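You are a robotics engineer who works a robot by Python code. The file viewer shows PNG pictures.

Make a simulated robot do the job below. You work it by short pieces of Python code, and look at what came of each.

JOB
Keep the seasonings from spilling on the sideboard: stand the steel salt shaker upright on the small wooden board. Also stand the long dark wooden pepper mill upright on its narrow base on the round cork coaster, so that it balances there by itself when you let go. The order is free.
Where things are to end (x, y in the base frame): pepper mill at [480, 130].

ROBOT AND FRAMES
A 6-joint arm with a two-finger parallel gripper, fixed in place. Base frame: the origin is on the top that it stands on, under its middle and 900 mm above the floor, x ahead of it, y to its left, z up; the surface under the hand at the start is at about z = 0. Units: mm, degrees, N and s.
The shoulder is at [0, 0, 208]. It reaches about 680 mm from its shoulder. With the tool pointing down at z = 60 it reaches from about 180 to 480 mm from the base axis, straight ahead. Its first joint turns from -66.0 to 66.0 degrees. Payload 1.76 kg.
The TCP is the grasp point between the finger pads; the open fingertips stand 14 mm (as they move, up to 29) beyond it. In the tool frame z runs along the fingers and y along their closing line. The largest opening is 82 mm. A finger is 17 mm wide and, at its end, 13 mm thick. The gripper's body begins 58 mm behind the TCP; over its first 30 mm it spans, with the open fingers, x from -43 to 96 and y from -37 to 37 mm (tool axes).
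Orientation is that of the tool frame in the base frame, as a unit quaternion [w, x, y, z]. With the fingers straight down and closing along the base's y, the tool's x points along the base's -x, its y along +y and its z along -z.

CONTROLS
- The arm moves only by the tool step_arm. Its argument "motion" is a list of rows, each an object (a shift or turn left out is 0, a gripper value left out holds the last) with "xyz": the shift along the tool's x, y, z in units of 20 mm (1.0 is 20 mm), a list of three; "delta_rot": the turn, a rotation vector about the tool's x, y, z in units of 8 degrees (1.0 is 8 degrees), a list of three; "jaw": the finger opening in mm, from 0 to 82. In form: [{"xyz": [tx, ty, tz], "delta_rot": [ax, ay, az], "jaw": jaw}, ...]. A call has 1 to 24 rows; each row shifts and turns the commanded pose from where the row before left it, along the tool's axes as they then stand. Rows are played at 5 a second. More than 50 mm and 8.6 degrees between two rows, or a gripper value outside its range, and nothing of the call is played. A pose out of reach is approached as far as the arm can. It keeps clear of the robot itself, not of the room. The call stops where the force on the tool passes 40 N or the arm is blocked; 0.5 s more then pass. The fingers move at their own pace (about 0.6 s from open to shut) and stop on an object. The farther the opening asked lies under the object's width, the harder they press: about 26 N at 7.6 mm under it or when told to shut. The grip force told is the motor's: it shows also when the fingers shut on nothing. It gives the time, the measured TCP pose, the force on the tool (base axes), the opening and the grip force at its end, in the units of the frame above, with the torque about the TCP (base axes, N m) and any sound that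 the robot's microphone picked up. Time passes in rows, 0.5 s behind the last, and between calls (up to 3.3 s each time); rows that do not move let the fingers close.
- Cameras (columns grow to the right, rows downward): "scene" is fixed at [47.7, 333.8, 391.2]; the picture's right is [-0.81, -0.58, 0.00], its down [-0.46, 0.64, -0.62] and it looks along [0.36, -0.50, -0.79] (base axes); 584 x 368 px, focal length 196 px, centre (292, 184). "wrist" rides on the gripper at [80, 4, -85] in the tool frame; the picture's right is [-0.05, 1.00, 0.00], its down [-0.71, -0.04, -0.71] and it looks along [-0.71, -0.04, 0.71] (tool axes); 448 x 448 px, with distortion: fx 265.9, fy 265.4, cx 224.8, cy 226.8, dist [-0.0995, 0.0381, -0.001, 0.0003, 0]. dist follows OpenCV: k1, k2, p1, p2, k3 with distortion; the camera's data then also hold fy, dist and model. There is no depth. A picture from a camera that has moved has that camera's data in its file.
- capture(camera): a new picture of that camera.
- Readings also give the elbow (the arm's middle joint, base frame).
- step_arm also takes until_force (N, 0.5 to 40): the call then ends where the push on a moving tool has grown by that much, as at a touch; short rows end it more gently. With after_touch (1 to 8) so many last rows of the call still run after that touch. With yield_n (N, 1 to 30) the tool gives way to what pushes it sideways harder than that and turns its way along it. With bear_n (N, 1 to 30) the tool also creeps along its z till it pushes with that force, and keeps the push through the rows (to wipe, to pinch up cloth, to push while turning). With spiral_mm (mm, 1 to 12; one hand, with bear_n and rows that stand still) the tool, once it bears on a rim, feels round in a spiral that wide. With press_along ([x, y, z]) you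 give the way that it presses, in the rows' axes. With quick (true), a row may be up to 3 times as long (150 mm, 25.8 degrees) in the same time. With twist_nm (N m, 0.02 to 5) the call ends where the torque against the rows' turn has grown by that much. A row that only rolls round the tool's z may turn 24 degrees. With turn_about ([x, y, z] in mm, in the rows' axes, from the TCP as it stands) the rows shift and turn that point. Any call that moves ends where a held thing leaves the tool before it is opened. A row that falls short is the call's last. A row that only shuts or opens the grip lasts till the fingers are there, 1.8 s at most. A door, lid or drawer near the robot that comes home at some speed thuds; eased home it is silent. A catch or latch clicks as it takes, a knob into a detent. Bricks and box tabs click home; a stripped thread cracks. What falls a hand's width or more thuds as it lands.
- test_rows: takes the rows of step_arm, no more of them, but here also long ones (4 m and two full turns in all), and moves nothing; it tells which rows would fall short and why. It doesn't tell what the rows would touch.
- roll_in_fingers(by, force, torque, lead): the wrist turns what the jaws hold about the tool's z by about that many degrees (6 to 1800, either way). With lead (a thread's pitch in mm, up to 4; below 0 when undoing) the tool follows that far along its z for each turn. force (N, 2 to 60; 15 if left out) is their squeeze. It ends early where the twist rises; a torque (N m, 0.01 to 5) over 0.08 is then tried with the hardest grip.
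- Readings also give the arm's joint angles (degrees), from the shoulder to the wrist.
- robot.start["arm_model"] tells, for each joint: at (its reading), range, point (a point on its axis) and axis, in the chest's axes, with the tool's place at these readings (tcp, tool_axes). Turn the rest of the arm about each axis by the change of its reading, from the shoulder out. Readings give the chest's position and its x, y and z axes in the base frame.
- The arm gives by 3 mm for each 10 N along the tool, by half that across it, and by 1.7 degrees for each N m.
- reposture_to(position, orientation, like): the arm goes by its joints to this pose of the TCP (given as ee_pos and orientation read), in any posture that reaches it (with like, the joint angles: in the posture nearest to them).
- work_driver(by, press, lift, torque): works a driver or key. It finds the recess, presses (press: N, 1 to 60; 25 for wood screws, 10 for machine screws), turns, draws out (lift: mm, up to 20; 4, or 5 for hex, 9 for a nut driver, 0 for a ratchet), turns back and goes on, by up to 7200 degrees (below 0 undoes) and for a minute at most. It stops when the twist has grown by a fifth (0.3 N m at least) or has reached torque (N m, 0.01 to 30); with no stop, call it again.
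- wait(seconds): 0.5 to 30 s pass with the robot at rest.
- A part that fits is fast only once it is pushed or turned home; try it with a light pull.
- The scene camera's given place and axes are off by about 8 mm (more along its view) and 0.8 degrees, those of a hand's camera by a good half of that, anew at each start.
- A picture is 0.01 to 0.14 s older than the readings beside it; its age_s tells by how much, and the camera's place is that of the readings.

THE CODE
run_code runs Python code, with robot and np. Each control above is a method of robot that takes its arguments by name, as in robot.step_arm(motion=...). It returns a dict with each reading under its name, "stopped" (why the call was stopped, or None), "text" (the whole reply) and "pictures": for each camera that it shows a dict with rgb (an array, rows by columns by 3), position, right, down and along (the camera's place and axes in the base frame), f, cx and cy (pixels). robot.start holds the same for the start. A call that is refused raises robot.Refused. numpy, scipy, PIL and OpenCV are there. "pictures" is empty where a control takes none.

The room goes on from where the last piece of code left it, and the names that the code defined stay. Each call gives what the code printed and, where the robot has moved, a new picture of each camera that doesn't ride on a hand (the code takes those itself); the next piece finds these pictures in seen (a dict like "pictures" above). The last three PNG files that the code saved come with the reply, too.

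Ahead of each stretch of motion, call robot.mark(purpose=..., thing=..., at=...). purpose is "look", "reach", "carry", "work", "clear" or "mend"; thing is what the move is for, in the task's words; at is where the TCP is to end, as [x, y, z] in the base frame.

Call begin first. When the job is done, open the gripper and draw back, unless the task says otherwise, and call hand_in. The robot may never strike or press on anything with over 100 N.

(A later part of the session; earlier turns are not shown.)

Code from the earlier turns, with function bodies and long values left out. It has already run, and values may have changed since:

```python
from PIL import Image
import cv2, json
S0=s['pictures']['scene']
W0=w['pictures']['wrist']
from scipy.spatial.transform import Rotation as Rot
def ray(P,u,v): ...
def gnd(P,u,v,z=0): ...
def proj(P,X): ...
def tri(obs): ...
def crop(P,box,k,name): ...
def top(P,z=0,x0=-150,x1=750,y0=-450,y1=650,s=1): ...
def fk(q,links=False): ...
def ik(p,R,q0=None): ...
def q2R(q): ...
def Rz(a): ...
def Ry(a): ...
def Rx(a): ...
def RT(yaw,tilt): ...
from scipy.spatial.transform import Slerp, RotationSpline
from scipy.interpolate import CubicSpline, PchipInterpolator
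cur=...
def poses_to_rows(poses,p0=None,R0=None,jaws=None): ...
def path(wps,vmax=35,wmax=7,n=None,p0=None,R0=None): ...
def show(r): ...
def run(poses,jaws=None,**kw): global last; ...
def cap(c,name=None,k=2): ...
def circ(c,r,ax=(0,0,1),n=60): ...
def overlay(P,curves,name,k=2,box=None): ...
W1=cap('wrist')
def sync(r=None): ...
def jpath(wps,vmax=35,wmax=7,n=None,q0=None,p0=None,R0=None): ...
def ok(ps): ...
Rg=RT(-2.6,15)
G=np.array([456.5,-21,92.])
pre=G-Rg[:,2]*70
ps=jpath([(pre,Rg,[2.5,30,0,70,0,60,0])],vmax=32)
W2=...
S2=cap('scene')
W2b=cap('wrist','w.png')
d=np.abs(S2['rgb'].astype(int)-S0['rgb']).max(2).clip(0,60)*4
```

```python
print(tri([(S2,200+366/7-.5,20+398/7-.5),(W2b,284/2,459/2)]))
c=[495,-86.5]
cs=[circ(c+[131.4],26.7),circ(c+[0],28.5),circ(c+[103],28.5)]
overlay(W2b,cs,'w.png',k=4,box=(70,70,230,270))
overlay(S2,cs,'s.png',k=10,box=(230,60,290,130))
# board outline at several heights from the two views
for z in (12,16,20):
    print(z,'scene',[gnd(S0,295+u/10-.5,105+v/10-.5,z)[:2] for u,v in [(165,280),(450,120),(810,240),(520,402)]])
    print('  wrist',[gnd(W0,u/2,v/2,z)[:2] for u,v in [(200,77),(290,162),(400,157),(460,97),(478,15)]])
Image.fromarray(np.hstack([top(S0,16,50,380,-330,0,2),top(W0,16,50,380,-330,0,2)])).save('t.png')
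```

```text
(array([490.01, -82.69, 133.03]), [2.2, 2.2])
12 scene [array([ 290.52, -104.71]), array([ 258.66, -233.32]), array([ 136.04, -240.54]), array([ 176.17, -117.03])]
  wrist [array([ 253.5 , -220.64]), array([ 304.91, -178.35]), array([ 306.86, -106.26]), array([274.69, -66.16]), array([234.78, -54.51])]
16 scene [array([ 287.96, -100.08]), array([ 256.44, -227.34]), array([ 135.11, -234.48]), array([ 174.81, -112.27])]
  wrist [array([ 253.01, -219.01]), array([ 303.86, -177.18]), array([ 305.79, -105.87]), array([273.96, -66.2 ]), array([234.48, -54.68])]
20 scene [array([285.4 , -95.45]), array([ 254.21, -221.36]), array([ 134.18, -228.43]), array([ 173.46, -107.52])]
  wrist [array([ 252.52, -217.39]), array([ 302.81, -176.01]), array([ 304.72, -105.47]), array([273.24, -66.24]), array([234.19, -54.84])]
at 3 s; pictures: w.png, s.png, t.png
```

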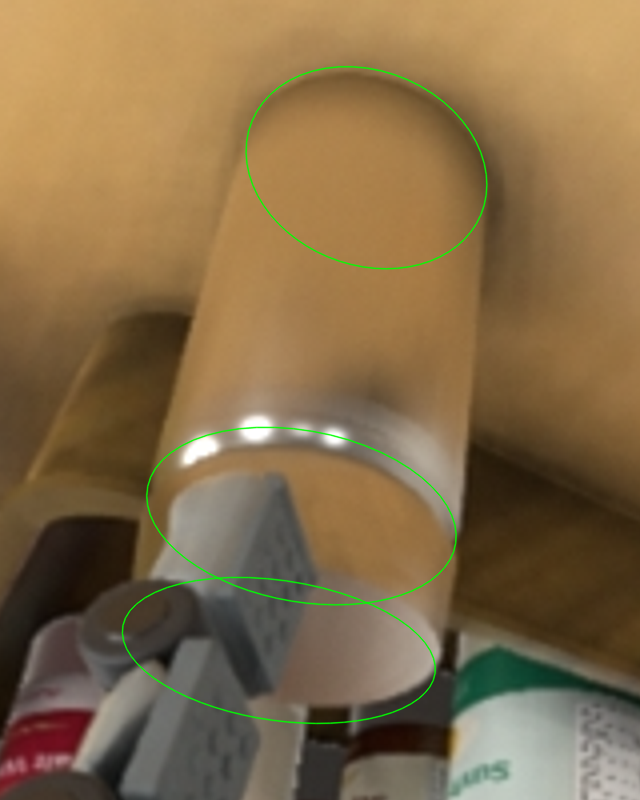

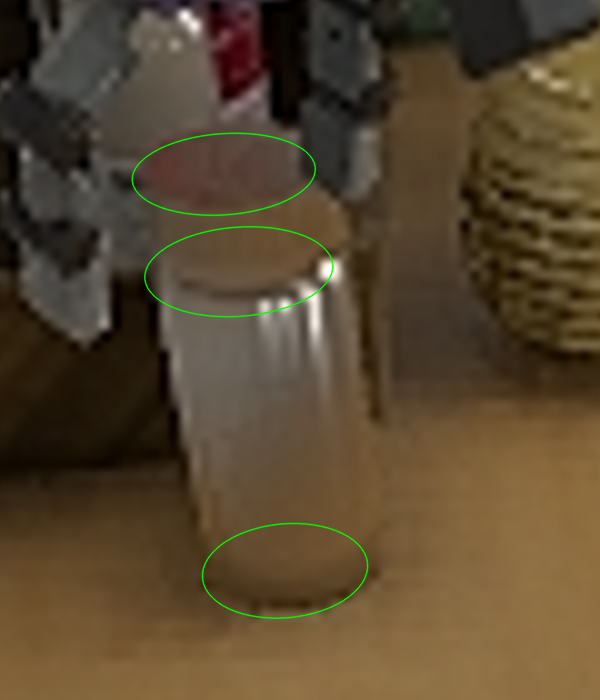

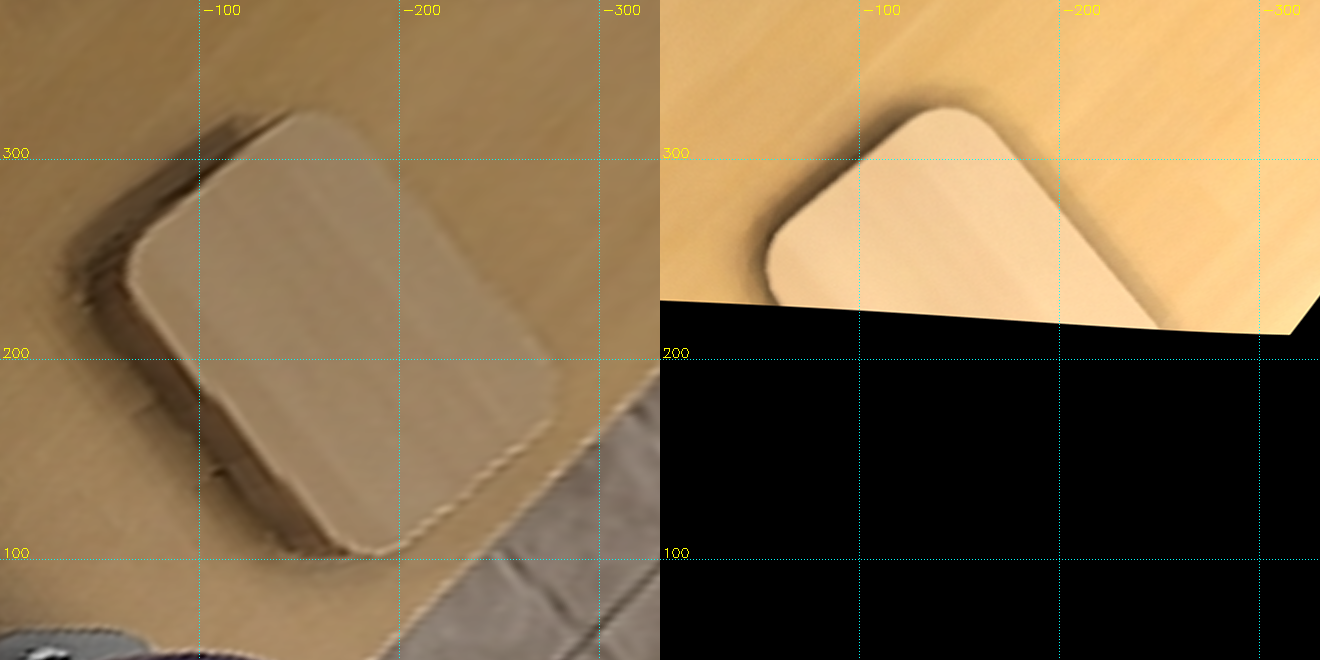

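```python
Rg=RT(-9.7,22); G=np.array([493.5,-84.5,88.])
pre=G-Rg[:,2]*80
ps=jpath([(pre,Rg)],vmax=28)
print(pre,jpath.Q[-1],[p.round(0).tolist() for p,_ in ps])
if ok(ps):
    robot.mark(purpose='reach',thing='steel salt shaker',at=G.tolist())
    r=run(ps)
    W3=cap('wrist')
    c=[493.5,-84.5]
    overlay(W3,[circ(c+[130],26.7),circ(c+[0],28.5),circ(c+[100],28.5)],'w.png')
```

```text
[463.96 -79.45 162.17] [ 9.64 34.18  0.   71.28  0.05 52.54  0.02] [[442.0, -27.0, 160.0], [449.0, -42.0, 161.0], [456.0, -59.0, 161.0], [462.0, -73.0, 162.0], [464.0, -79.0, 162.0]]
5 every row is in reach
{'stopped': None, 'time': 4.8, 'ee_pos': [463.2, -80.7, 163.5], 'orientation': [0.19, 0.083, 0.978, -0.015], 'wrist_force': [-0.7, 0.2, 0.5], 'wrist_torque': [-0.01, 0.0, 0.01], 'grip_width': 81.6, 'grasp_force': 0.0, 'joint angles': [10.0, 34.5, 0.0, 70.5, -0.2, 53.1, 0.0]}
cmd-meas [ 0.76  1.25 -1.33] [-0.13 -0.   -0.02]
at 5 s; pictures: scene, w.png
```

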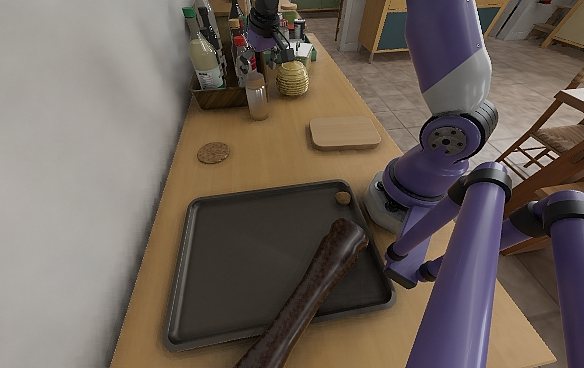

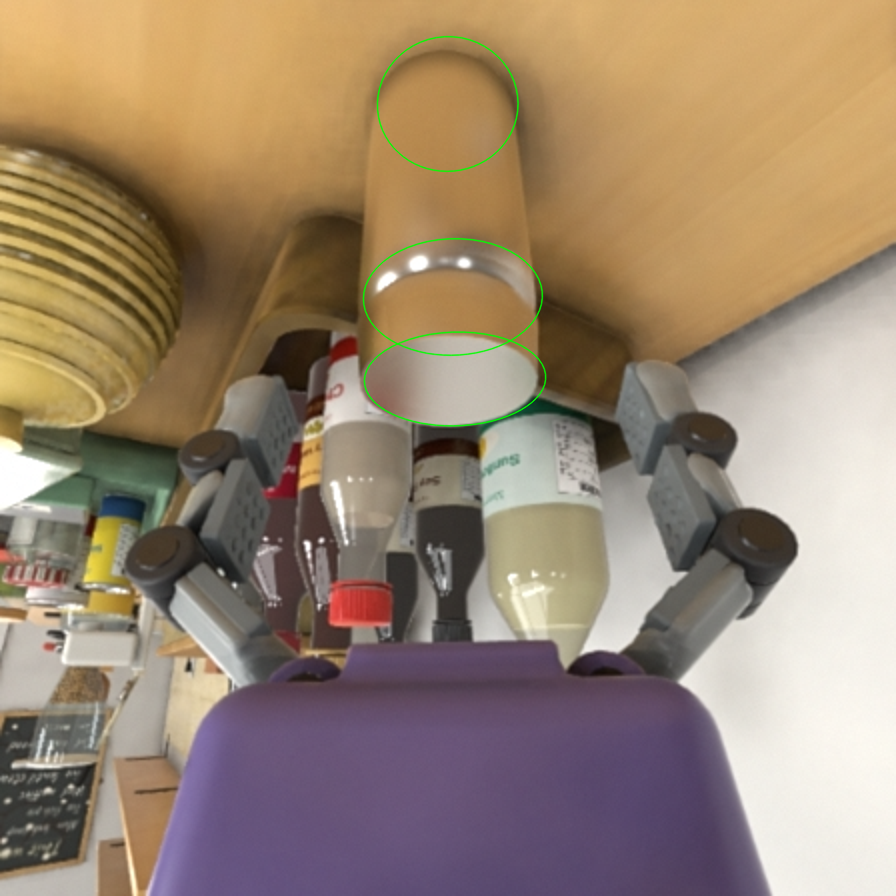

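```python
G=np.array([496,-85.5,87.]); Rg=RT(-9.8,22)
ps=path([(G+[0.5,.8,-1],Rg)],vmax=22)
if ok(ps):
    robot.mark(purpose='reach',thing='steel salt shaker',at=G.tolist())
    r=run(ps)
    W4=cap('wrist','w4.png')
    if not r['stopped'] and np.linalg.norm(r['wrist_force'])<4:
        print('ready')
```

```text
6 every row is in reach
{'stopped': None, 'time': 6.4, 'ee_pos': [496.5, -85.6, 86.0], 'orientation': [0.189, 0.083, 0.978, -0.016], 'wrist_force': [-0.6, -0.5, -0.7], 'wrist_torque': [-0.01, 0.0, 0.0], 'grip_width': 81.6, 'grasp_force': 0.0, 'joint angles': [9.9, 49.4, 0.0, 62.8, -0.1, 46.0, 0.0]}
cmd-meas [0.  0.9 0. ] [-0.03 -0.12 -0.1 ]
ready
at 6 s; pictures: scene, w4.png
```

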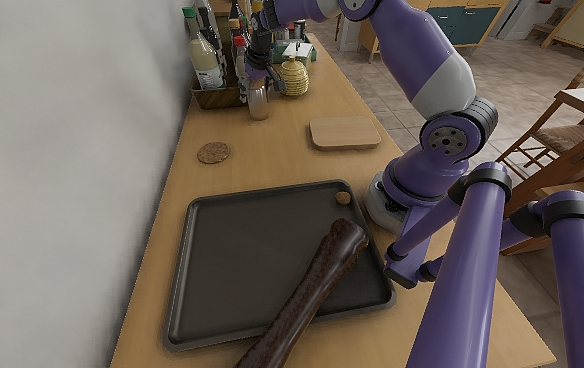

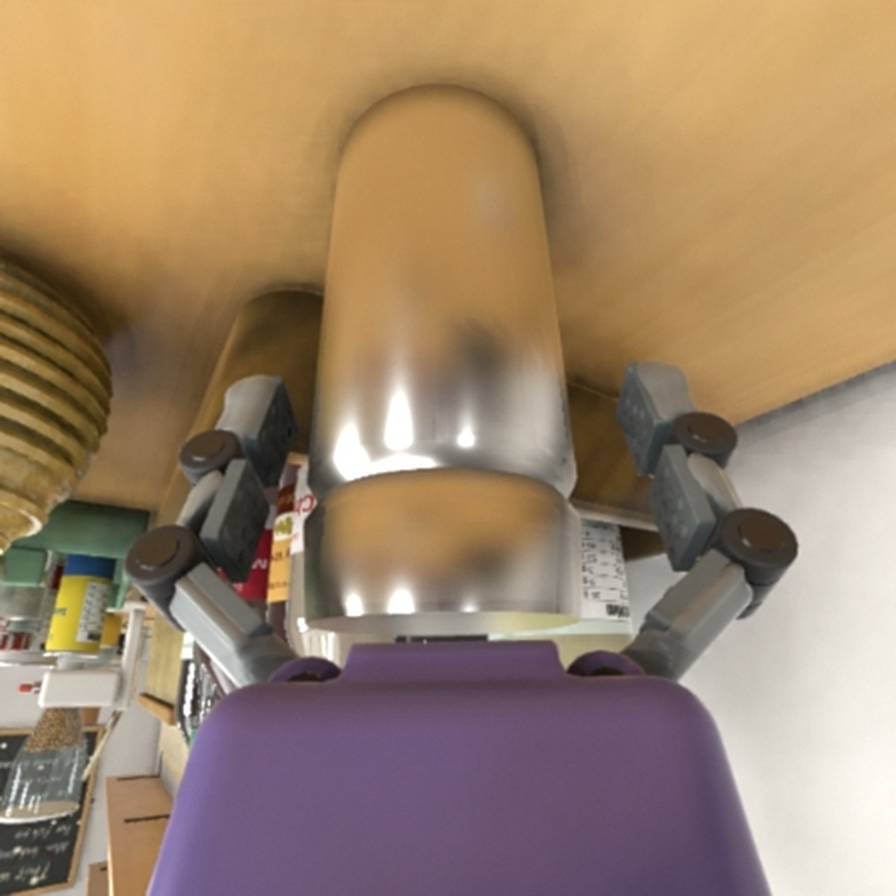

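```python
p=cur['p']-cur['R'][:,1]*3
r=run([(p,cur['R']),(p,cur['R'])],jaws=[42,42])
W5=cap('wrist','w.png'); Gs=np.array(r['ee_pos']); Rs_=q2R(r['orientation'])
```

```text
{'stopped': None, 'time': 7.1, 'ee_pos': [495.9, -90.4, 88.7], 'orientation': [0.191, 0.087, 0.978, -0.019], 'wrist_force': [0.3, 0.0, 3.3], 'wrist_torque': [-0.01, 0.02, 0.0], 'grip_width': 57.1, 'grasp_force': 26.1, 'joint angles': [10.3, 49.2, 0.0, 62.9, 0.3, 45.7, -0.4]}
cmd-meas [ 0.09  2.74 -2.7 ] [0.24 0.08 0.41]
at 7 s; pictures: scene, w.png
```

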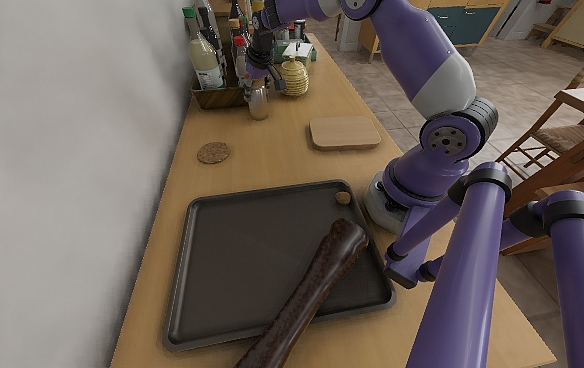

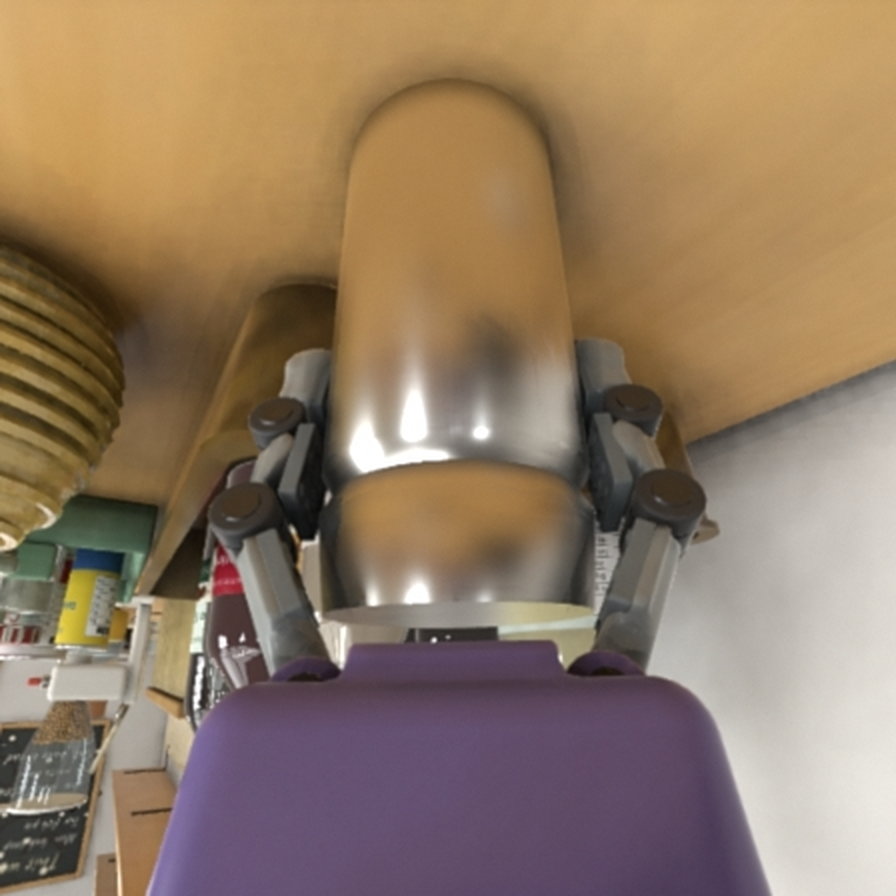

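```python
def az(p): return np.degrees(np.arctan2(p[1],p[0]))
B=np.array([216,-163,0.])
wp=[[490,-89,122],[440,-100,150],[360,-123,156],[280,-146,152],[228,-160,140],[216,-163,122]]
ps=jpath([(p,RT(az(p),22)) for p in wp],vmax=34)
print(jpath.Q[-1])
if ok(ps):
    robot.mark(purpose='carry',thing='steel salt shaker',at=[216,-163,108])
    r=run(ps)
    W6=cap('wrist','w.png'); S6=cap('scene'); crop(S6,(280,40,420,170),7,'c.png')
```

```text
[ 37.    -9.32   0.   138.24   0.03  29.09   0.02]
13 every row is in reach
{'stopped': None, 'time': 10.2, 'ee_pos': [214.6, -162.1, 122.6], 'orientation': [0.183, 0.313, 0.93, -0.061], 'wrist_force': [0.2, -0.2, -2.1], 'wrist_torque': [-0.04, 0.0, 0.0], 'grip_width': 57.1, 'grasp_force': 26.0, 'joint angles': [37.1, -9.8, 0.0, 138.5, 0.0, 29.1, 0.1]}
cmd-meas [ 1.4 -0.9 -0.6] [0.1  0.23 0.15]
at 10 s; pictures: scene, w.png, c.png
```

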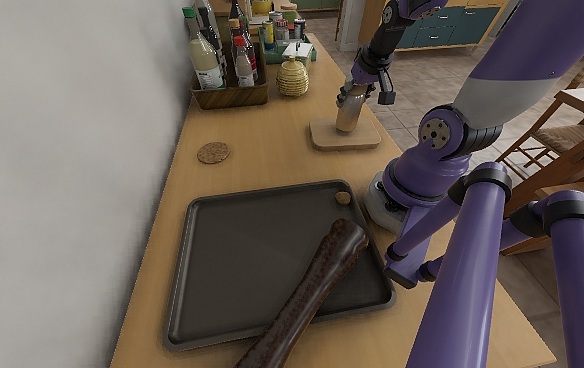

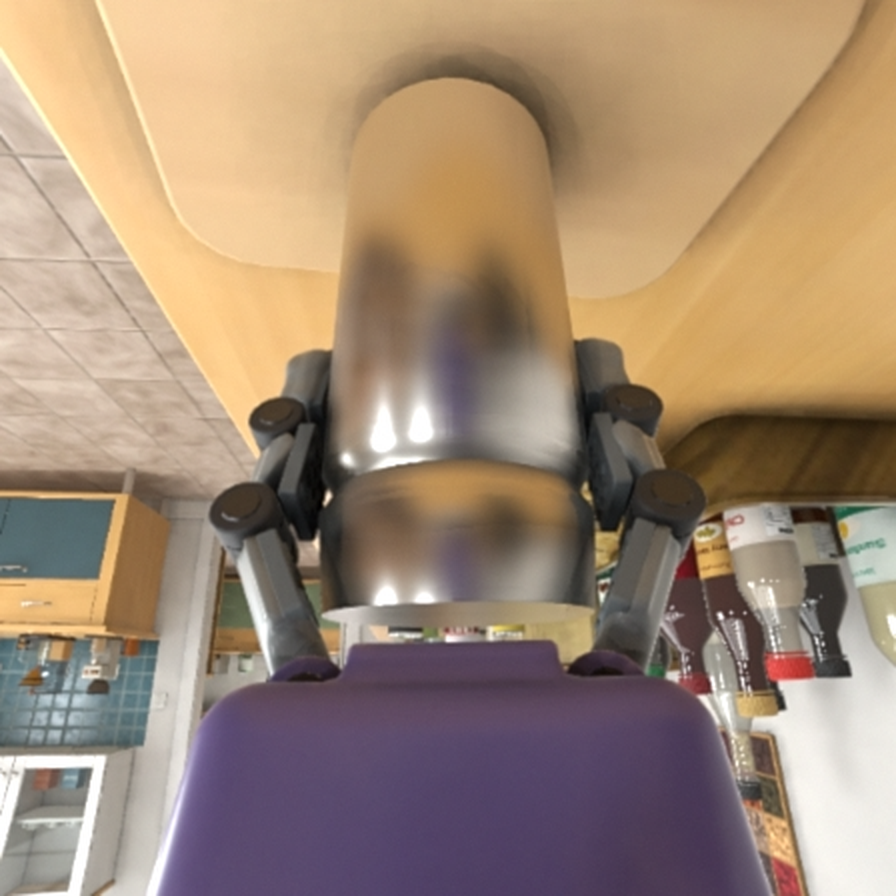

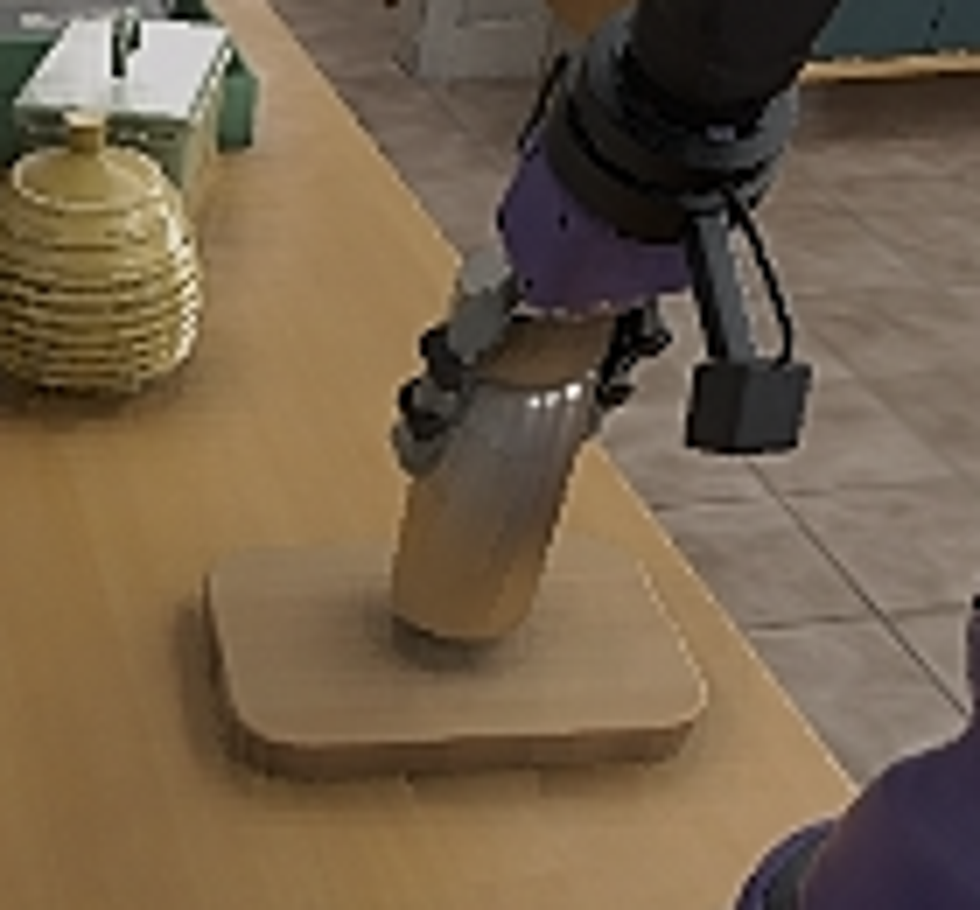

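```python
ps=[(cur['p']-[0,0,d],cur['R']) for d in (4,8,11,13,15,17,19,21,23)]
if ok(ps):
    r=run(ps,until_force=3.5); print(r['text'])
    W7=cap('wrist','w.png')
```

```text
9 every row is in reach
{'stopped': "stopped in row 6: the force on the tool changed by as much as was asked; the commanded pose now lies on the row's line, as far along as the tool got", 'time': 11.9, 'ee_pos': [216.1, -163.9, 108.8], 'orientation': [0.183, 0.313, 0.93, -0.061], 'wrist_force': [0.5, 0.7, -2.3], 'wrist_torque': [0.02, 0.0, -0.01], 'grip_width': 57.1, 'grasp_force': 25.6, 'joint angles': [37.0, -7.1, 0.0, 139.7, 0.1, 25.3, 0.2]}
cmd-meas [0. 0. 0.] [0. 0. 0.]
time: 11.9
ee_pos: [216.1, -163.9, 108.8]
orientation: [0.183, 0.313, 0.93, -0.061]
wrist_force: [0.5, 0.7, -2.3]
wrist_torque: [0.02, 0.0, -0.01]
grip_width: 57.1
grasp_force: 25.6
joint angles: [37.0, -7.1, 0.0, 139.7, 0.1, 25.3, 0.2]
elbow: [-4.0, 2.6, 442.0]
joints allow a turn about the tool's z of: [170.0, -170.0]
chest position: [0.7, -0.7, 208.4]
chest axes: [[1.0, 0.0, 0.0], [0.0, 1.0, 0.0], [0.0, 0.0, 1.0]]
stopped in row 6: the force on the tool changed by as much as was asked; the commanded pose now lies on the row's line, as far along as the tool got
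at 12 s; pictures: scene, w.png
```

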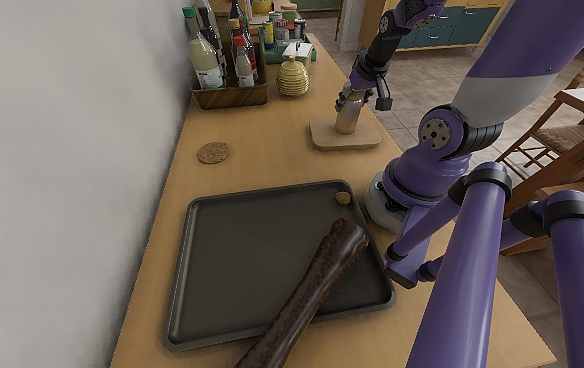

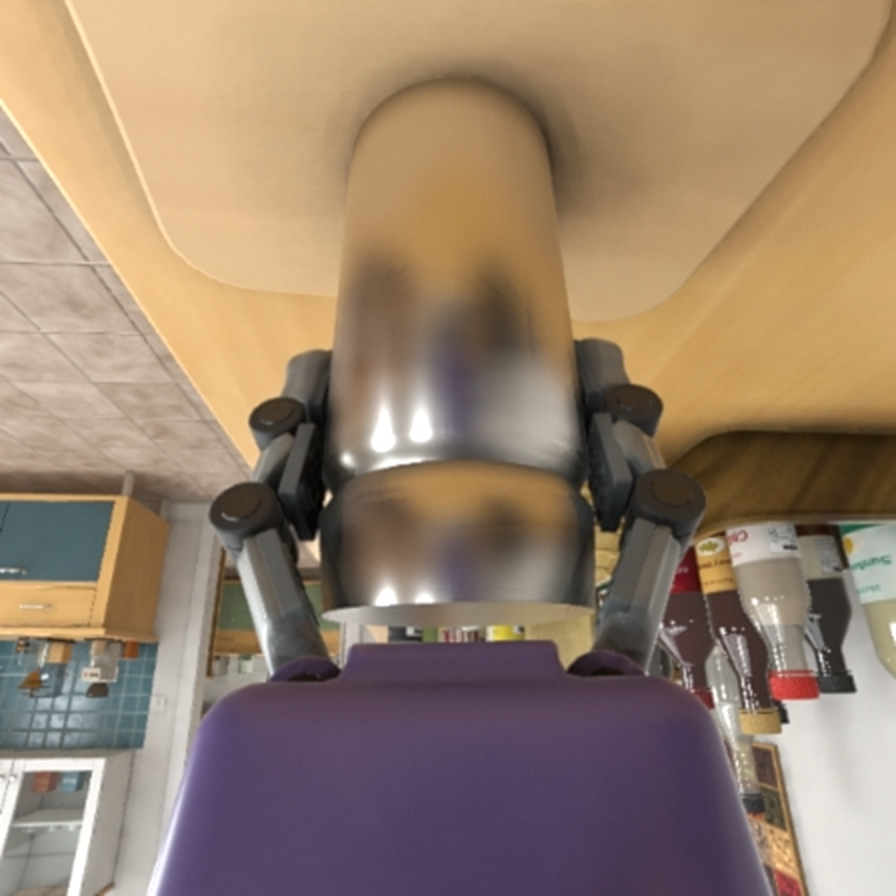

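```python
def Rmill(u,phi,psi):
    """u: unit axis from near end to far end. tool x points to the near end; phi roll about axis, psi lean of fingers toward far end"""
    u=np.array(u,float);u/=np.linalg.norm(u)
    z=np.array([0,0,-1.]);z-=u*(z@u);z/=np.linalg.norm(z);x=-u;y=np.cross(z,x)
    R=np.stack([x,y,z],1)
    return Rot.from_rotvec(u*np.radians(phi)).as_matrix()@R@Ry(-psi)
u=[0.05,1,0]
for y in (240,280,320):
  for psi in (0,20,35):
    for phi in (0,10,20,30):
        R=Rmill(u,phi,psi);p=np.array([50+(y-125)*.05,y,42.])
        q,e=ik(p,R,[-60,20,0,110,-20,40,0])
        if e<1: 
            L=fk(q,True)[2]
            print(y,psi,phi,R[:,2],q,'elbow',L[3].round(0),'w',L[5].round(0))
```

```text
240 0 20 [-0.34  0.02 -0.94] [-58.45  21.53   0.   124.28 -23.64  41.6  -14.  ] elbow [ 57.  91. 414.] w [122. 237. 225.]
240 0 30 [-0.5   0.02 -0.87] [-51.11  27.98   0.   119.76 -35.09  45.32 -13.48] elbow [ 82. 100. 400.] w [153. 235. 210.]
240 20 10 [-0.15  0.35 -0.93] [-59.44   8.74   0.   144.94 -18.06  11.94 -19.93] elbow [ 31.  51. 432.] w [ 84. 172. 222.]
240 20 20 [-0.3   0.36 -0.88] [-49.32  14.56   0.   141.2  -29.02  17.21 -23.77] elbow [ 54.  61. 425.] w [115. 170. 214.]
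240 20 30 [-0.45  0.37 -0.81] [-41.59  21.94   0.   136.51 -38.45  22.84 -25.14] elbow [ 82.  72. 413.] w [144. 169. 200.]
240 35 30 [-0.38  0.59 -0.71] [-32.49  24.44   0.   147.   -45.15   6.33 -38.88] elbow [100.  63. 408.] w [131. 125. 180.]
280 0 20 [-0.34  0.02 -0.94] [-61.78  28.15   0.   113.11 -25.72  44.62  -8.07] elbow [ 62. 114. 400.] w [124. 277. 225.]
280 0 30 [-0.5   0.02 -0.87] [-54.94  34.29   0.   108.4  -38.74  47.47  -5.43] elbow [ 87. 122. 385.] w [155. 275. 210.]
280 20 10 [-0.15  0.35 -0.93] [-64.    15.28   0.   134.98 -17.23  13.98 -14.88] elbow [ 38.  75. 424.] w [ 87. 212. 222.]
280 20 20 [-0.3   0.36 -0.88] [-55.33  20.15   0.   131.55 -28.49  18.18 -16.76] elbow [ 59.  84. 416.] w [117. 210. 214.]
280 20 30 [-0.45  0.37 -0.81] [-48.04  26.74   0.   127.12 -38.98  22.73 -17.02] elbow [ 85.  93. 403.] w [146. 209. 200.]
280 35 10 [-0.11  0.58 -0.81] [-58.3   15.32   0.   146.56 -23.98  -9.28 -23.75] elbow [ 45.  71. 424.] w [ 80. 167. 199.]
280 35 20 [-0.25  0.59 -0.77] [-48.92  20.62   0.   143.15 -35.14  -2.92 -27.6 ] elbow [ 69.  78. 415.] w [107. 166. 192.]
280 35 30 [-0.38  0.59 -0.71] [-41.8   27.2    0.   138.87 -44.19   3.57 -28.58] elbow [ 96.  84. 402.] w [132. 165. 180.]
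320 0 30 [-0.5   0.02 -0.87] [-57.93  41.42   0.    95.28 -43.3   50.5    3.18] elbow [ 91. 144. 365.] w [157. 315. 210.]
320 20 20 [-0.3   0.36 -0.88] [-59.78  26.04   0.   121.03 -28.18  20.44 -10.86] elbow [ 63. 106. 405.] w [119. 250. 214.]
320 20 30 [-0.45  0.37 -0.81] [-53.03  32.04   0.   116.66 -39.45  23.95  -9.78] elbow [ 87. 114. 391.] w [148. 249. 200.]
320 35 10 [-0.11  0.58 -0.81] [-63.93  20.4    0.   136.6  -21.04  -6.8  -16.94] elbow [ 46.  92. 416.] w [ 82. 207. 199.]
320 35 20 [-0.25  0.59 -0.77] [-55.58  24.9    0.   133.47 -32.62  -1.96 -19.35] elbow [ 68.  98. 407.] w [109. 206. 192.]
320 35 30 [-0.38  0.59 -0.71] [-48.86  30.8    0.   129.47 -42.67   3.13 -19.68] elbow [ 92. 104. 394.] w [134. 205. 180.]
at 12 s; pictures: none, as the robot has not moved
```

```python
p=cur['p']-[0,0,1.2];R=cur['R']
Rl=Rmill([np.cos(np.radians(80)),np.sin(np.radians(80)),0],8,3)
up=p-R[:,2]*68
wps=[(p-R[:,2]*30,R),(up,R),([215,-110,205],RT(-27,17)),([250,0,212],RT(5,10)),([232,108,205],RT(45,5)),([170,190,190],Rl)]
ps=jpath(wps,vmax=36,wmax=7.6,p0=p)
print(jpath.Q[::3],jpath.Q[-1])
full=[(p,R),(p,R)]+ps
print(len(full))
i_up=2+int(np.argmin([np.linalg.norm(a-up) for a,_ in ps]));print(i_up)
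ok(full[:24])
```

```text
[[ 37.13 -10.37   0.   139.62  -0.    28.51   0.1 ]
 [ 33.65 -22.66   0.   132.35  -0.06  51.79   0.02]
 [ 14.98 -18.83   0.   121.74  -1.    63.2   -1.15]
 [ -1.03 -13.62   0.   117.24  -2.94  66.95  -4.42]
 [-13.38 -10.64   0.   114.86  -4.04  68.86 -12.51]
 [-26.42  -6.46   0.   112.31  -7.8   70.7  -17.12]
 [-34.77  -2.19   0.   110.37 -20.87  71.94 -17.2 ]] [-37.1   -0.59   0.   109.77 -26.82  72.28 -17.2 ]
23
4
23 every row is in reach
at 12 s; pictures: scene
```

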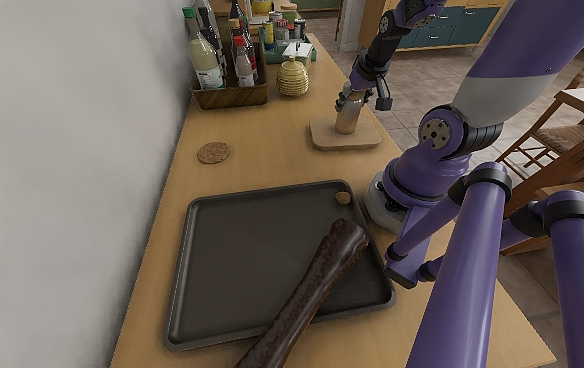

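```python
up=p-R[:,2]*72
ps=[(p,R),(p,R)]+path([(up,R)],vmax=26,p0=p)
if ok(ps):
    robot.mark(purpose='clear',thing='steel salt shaker',at=up.round(0).tolist())
    r=run(ps,jaws=[None,82]+[None]*(len(ps)-2))
    W8=cap('wrist','w8.png')
    if not r['stopped']:
        ps=jpath([([218,-105,203],RT(-26,17)),([250,0,212],RT(5,10)),([232,108,205],RT(45,5)),([170,190,190],Rl)],vmax=38,wmax=7.9)
        print([a.round(0).tolist() for a,_ in ps[:5]])
        if ok(ps):
            robot.mark(purpose='reach',thing='pepper mill',at=[170,190,190])
            r=run(ps)
            W9=cap('wrist','w.png'); S9=cap('scene')
```

```text
7 every row is in reach
{'stopped': None, 'time': 14.1, 'ee_pos': [193.3, -148.2, 174.8], 'orientation': [0.183, 0.313, 0.93, -0.061], 'wrist_force': [-0.1, 0.5, -0.7], 'wrist_torque': [-0.01, -0.01, -0.02], 'grip_width': 81.8, 'grasp_force': 0.0, 'joint angles': [37.3, -23.6, 0.0, 136.6, -0.1, 44.8, 0.0]}
cmd-meas [ 1.04  0.72 -0.56] [ 0.  0. -0.]
[[199.0, -140.0, 182.0], [209.0, -121.0, 195.0], [223.0, -95.0, 206.0], [234.0, -70.0, 211.0], [242.0, -46.0, 212.0]]
18 every row is in reach
{'stopped': None, 'time': 18.1, 'ee_pos': [170.4, 190.0, 190.7], 'orientation': [-0.027, -0.639, 0.766, 0.071], 'wrist_force': [0.5, -0.7, 0.5], 'wrist_torque': [-0.02, 0.0, -0.03], 'grip_width': 81.8, 'grasp_force': 0.1, 'joint angles': [-36.5, -0.4, 0.0, 109.3, -27.7, 72.6, -16.8]}
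cmd-meas [-0.4 -0.  -0.7] [ 0.1  -0.25  0.1 ]
at 18 s; pictures: scene, w8.png, w.png
```

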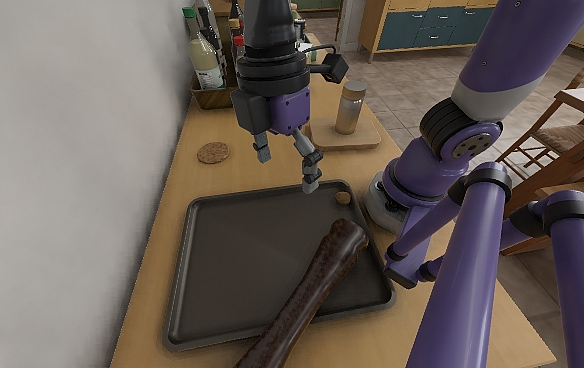

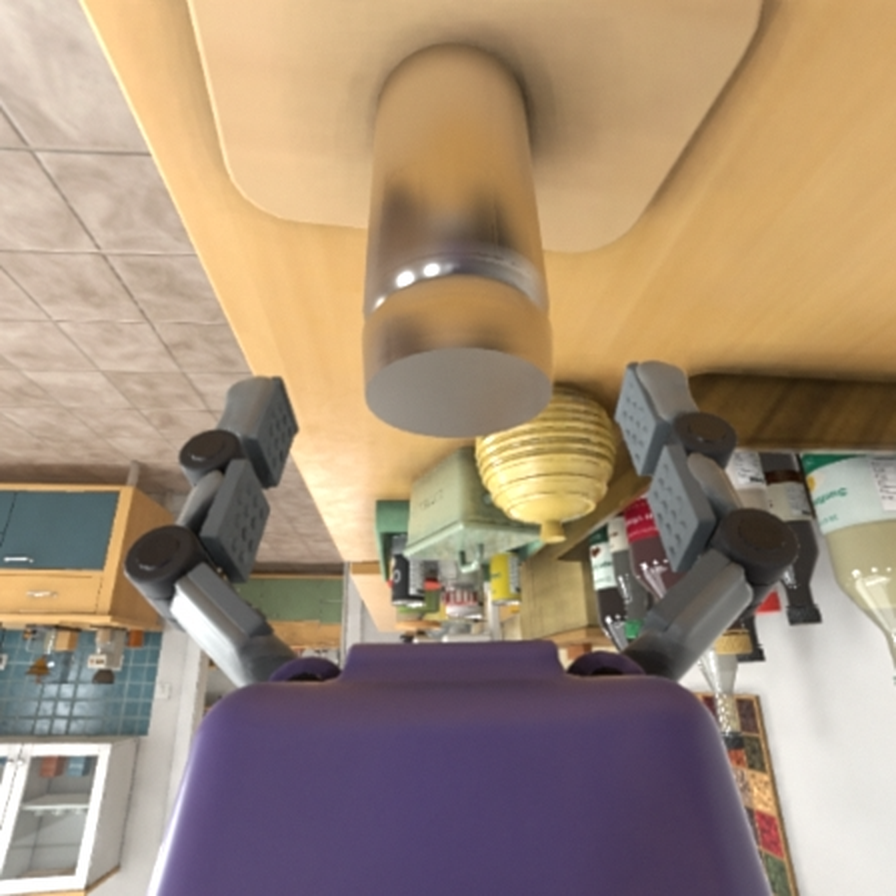

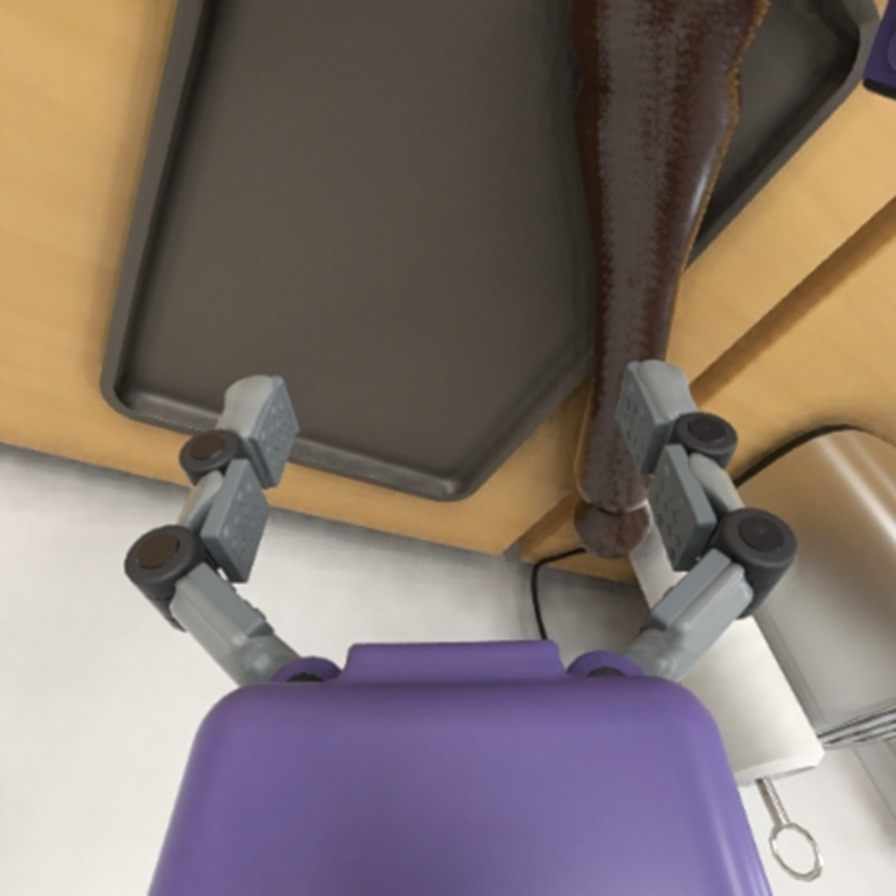

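```python
crop(W9,(260,0,420,160),6,'c1.png')
crop(W9,(250,150,410,310),6,'c2.png')
Image.fromarray(np.hstack([top(S9,40,-120,260,50,620,1.6),top(W9,40,-120,260,50,620,1.6)])).save('t.png')
print(W9['position'],W9['along'])
```

```text
[161.6 106.3 270.5] [ 0.07  0.74 -0.67]
at 18 s; pictures: c1.png, c2.png, t.png
```

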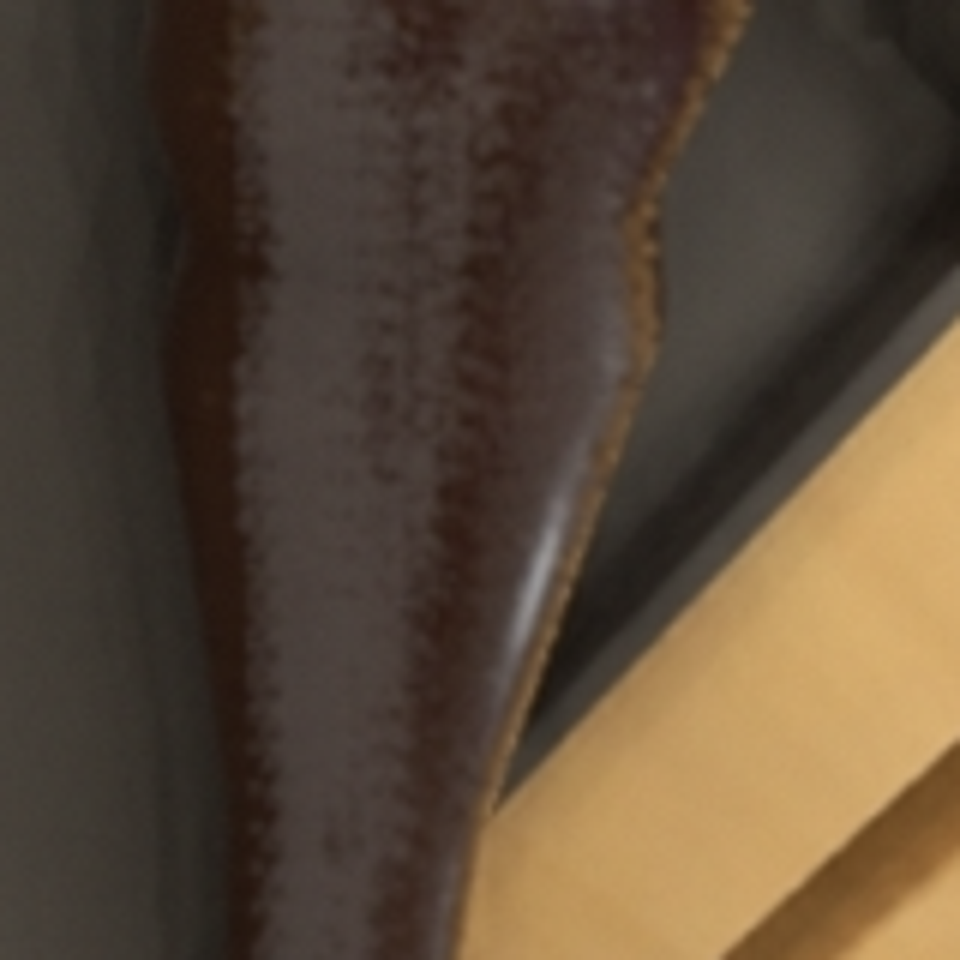

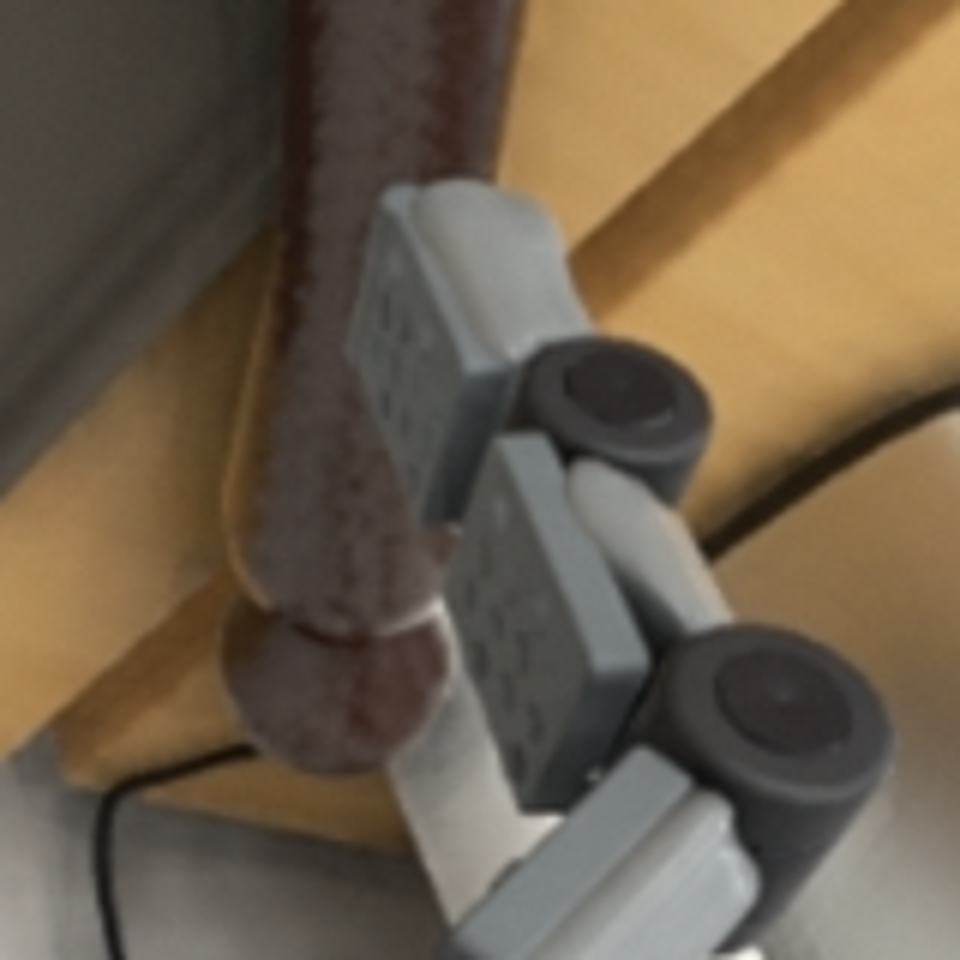

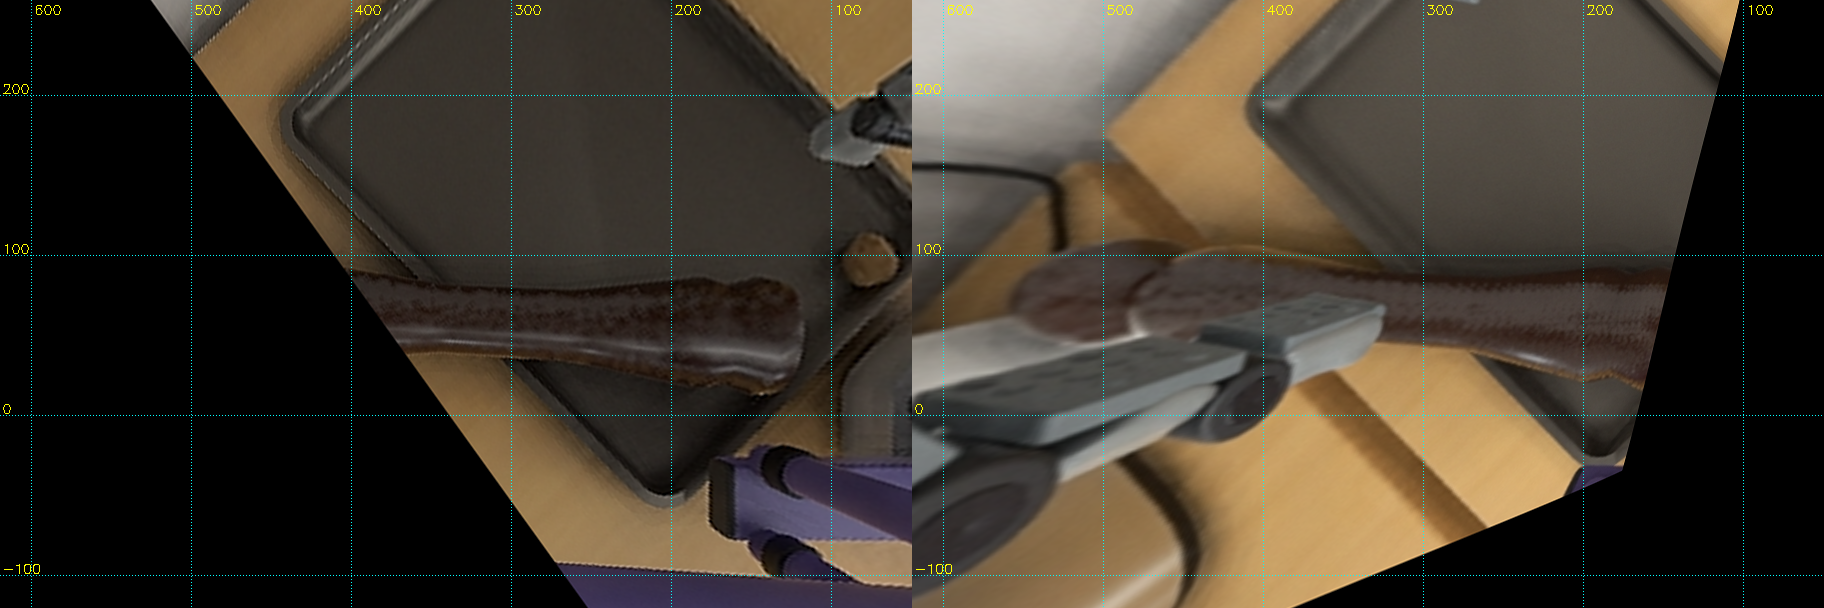

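```python
crop(W9,(290,170,400,300),8,'c1.png')
crop(W9,(50,170,160,300),8,'c2.png')
# camera in tool frame (as given)
Rt=q2R(last['orientation']);pt=np.array(last['ee_pos'])
WT=dict(W9);WT['position']=Rt.T@(W9['position']-pt)
for k in ('right','down','along'): WT[k]=Rt.T@W9[k]
print({k:WT[k] for k in ('position','right','down','along')})
for y in (41,-41):
    print(proj(WT,[[8.5,y,14],[-8.5,y,14],[8.5,y,-12],[-8.5,y,-12]]))
sift=cv2.SIFT_create(contrastThreshold=0.015)
WS=[W0,W1,W2b,W3,W4,W6,W7,W8,W9]
mask=np.full((896,896),255,np.uint8);mask[630:,140:780]=0;mask[330:700,110:345]=0;mask[330:700,560:810]=0
FE=[]
for i,P in enumerate(WS):
    g=cv2.cvtColor(cv2.resize(P['rgb'],None,fx=2,fy=2,interpolation=cv2.INTER_CUBIC),cv2.COLOR_RGB2GRAY)
    m=mask.copy()
    if i>=2 and i<8: m[:640,205:600]=0 if i in(4,5,6) else m[:640,205:600]
    kp,de=sift.detectAndCompute(g,m);FE.append((np.array([k.pt for k in kp])/2-.375,de))
MT=[]
bf=cv2.BFMatcher()
for i in range(len(WS)):
    for j in range(i+1,len(WS)):
        n=0
        for a,b in bf.knnMatch(FE[i][1],FE[j][1],k=2):
            if a.distance<.72*b.distance:
                ua,ub=FE[i][0][a.queryIdx],FE[j][0][a.trainIdx]
                o1,d1=ray(WS[i],*ua);o2,d2=ray(WS[j],*ub);nb=np.cross(o2-o1,d1);nb/=np.linalg.norm(nb)
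                if abs(nb@d2)<.02: MT.append((i,j,ua,ub));n+=1
        if n>3: print(i,j,n,end=' | ')
```

```text
{'position': array([ 79.86,   5.44, -83.93]), 'right': array([-0.05,  1.  ,  0.  ]), 'down': array([-0.7 , -0.04, -0.71]), 'along': array([-0.71, -0.04,  0.71])}
[[312.01 181.61]
 [306.04 209.83]
 [327.85 221.62]
 [319.   250.22]]
[[132.71 189.31]
 [142.45 216.18]
 [116.59 229.44]
 [129.72 256.44]]
0 1 104 | 0 2 9 | 0 7 4 | 1 2 50 | 1 3 11 | 1 7 6 | 2 3 12 | 2 4 6 | 3 4 49 | 3 5 5 | 3 7 13 | 5 6 239 | 5 7 204 | 6 7 180 |
at 18 s; pictures: c1.png, c2.png
```

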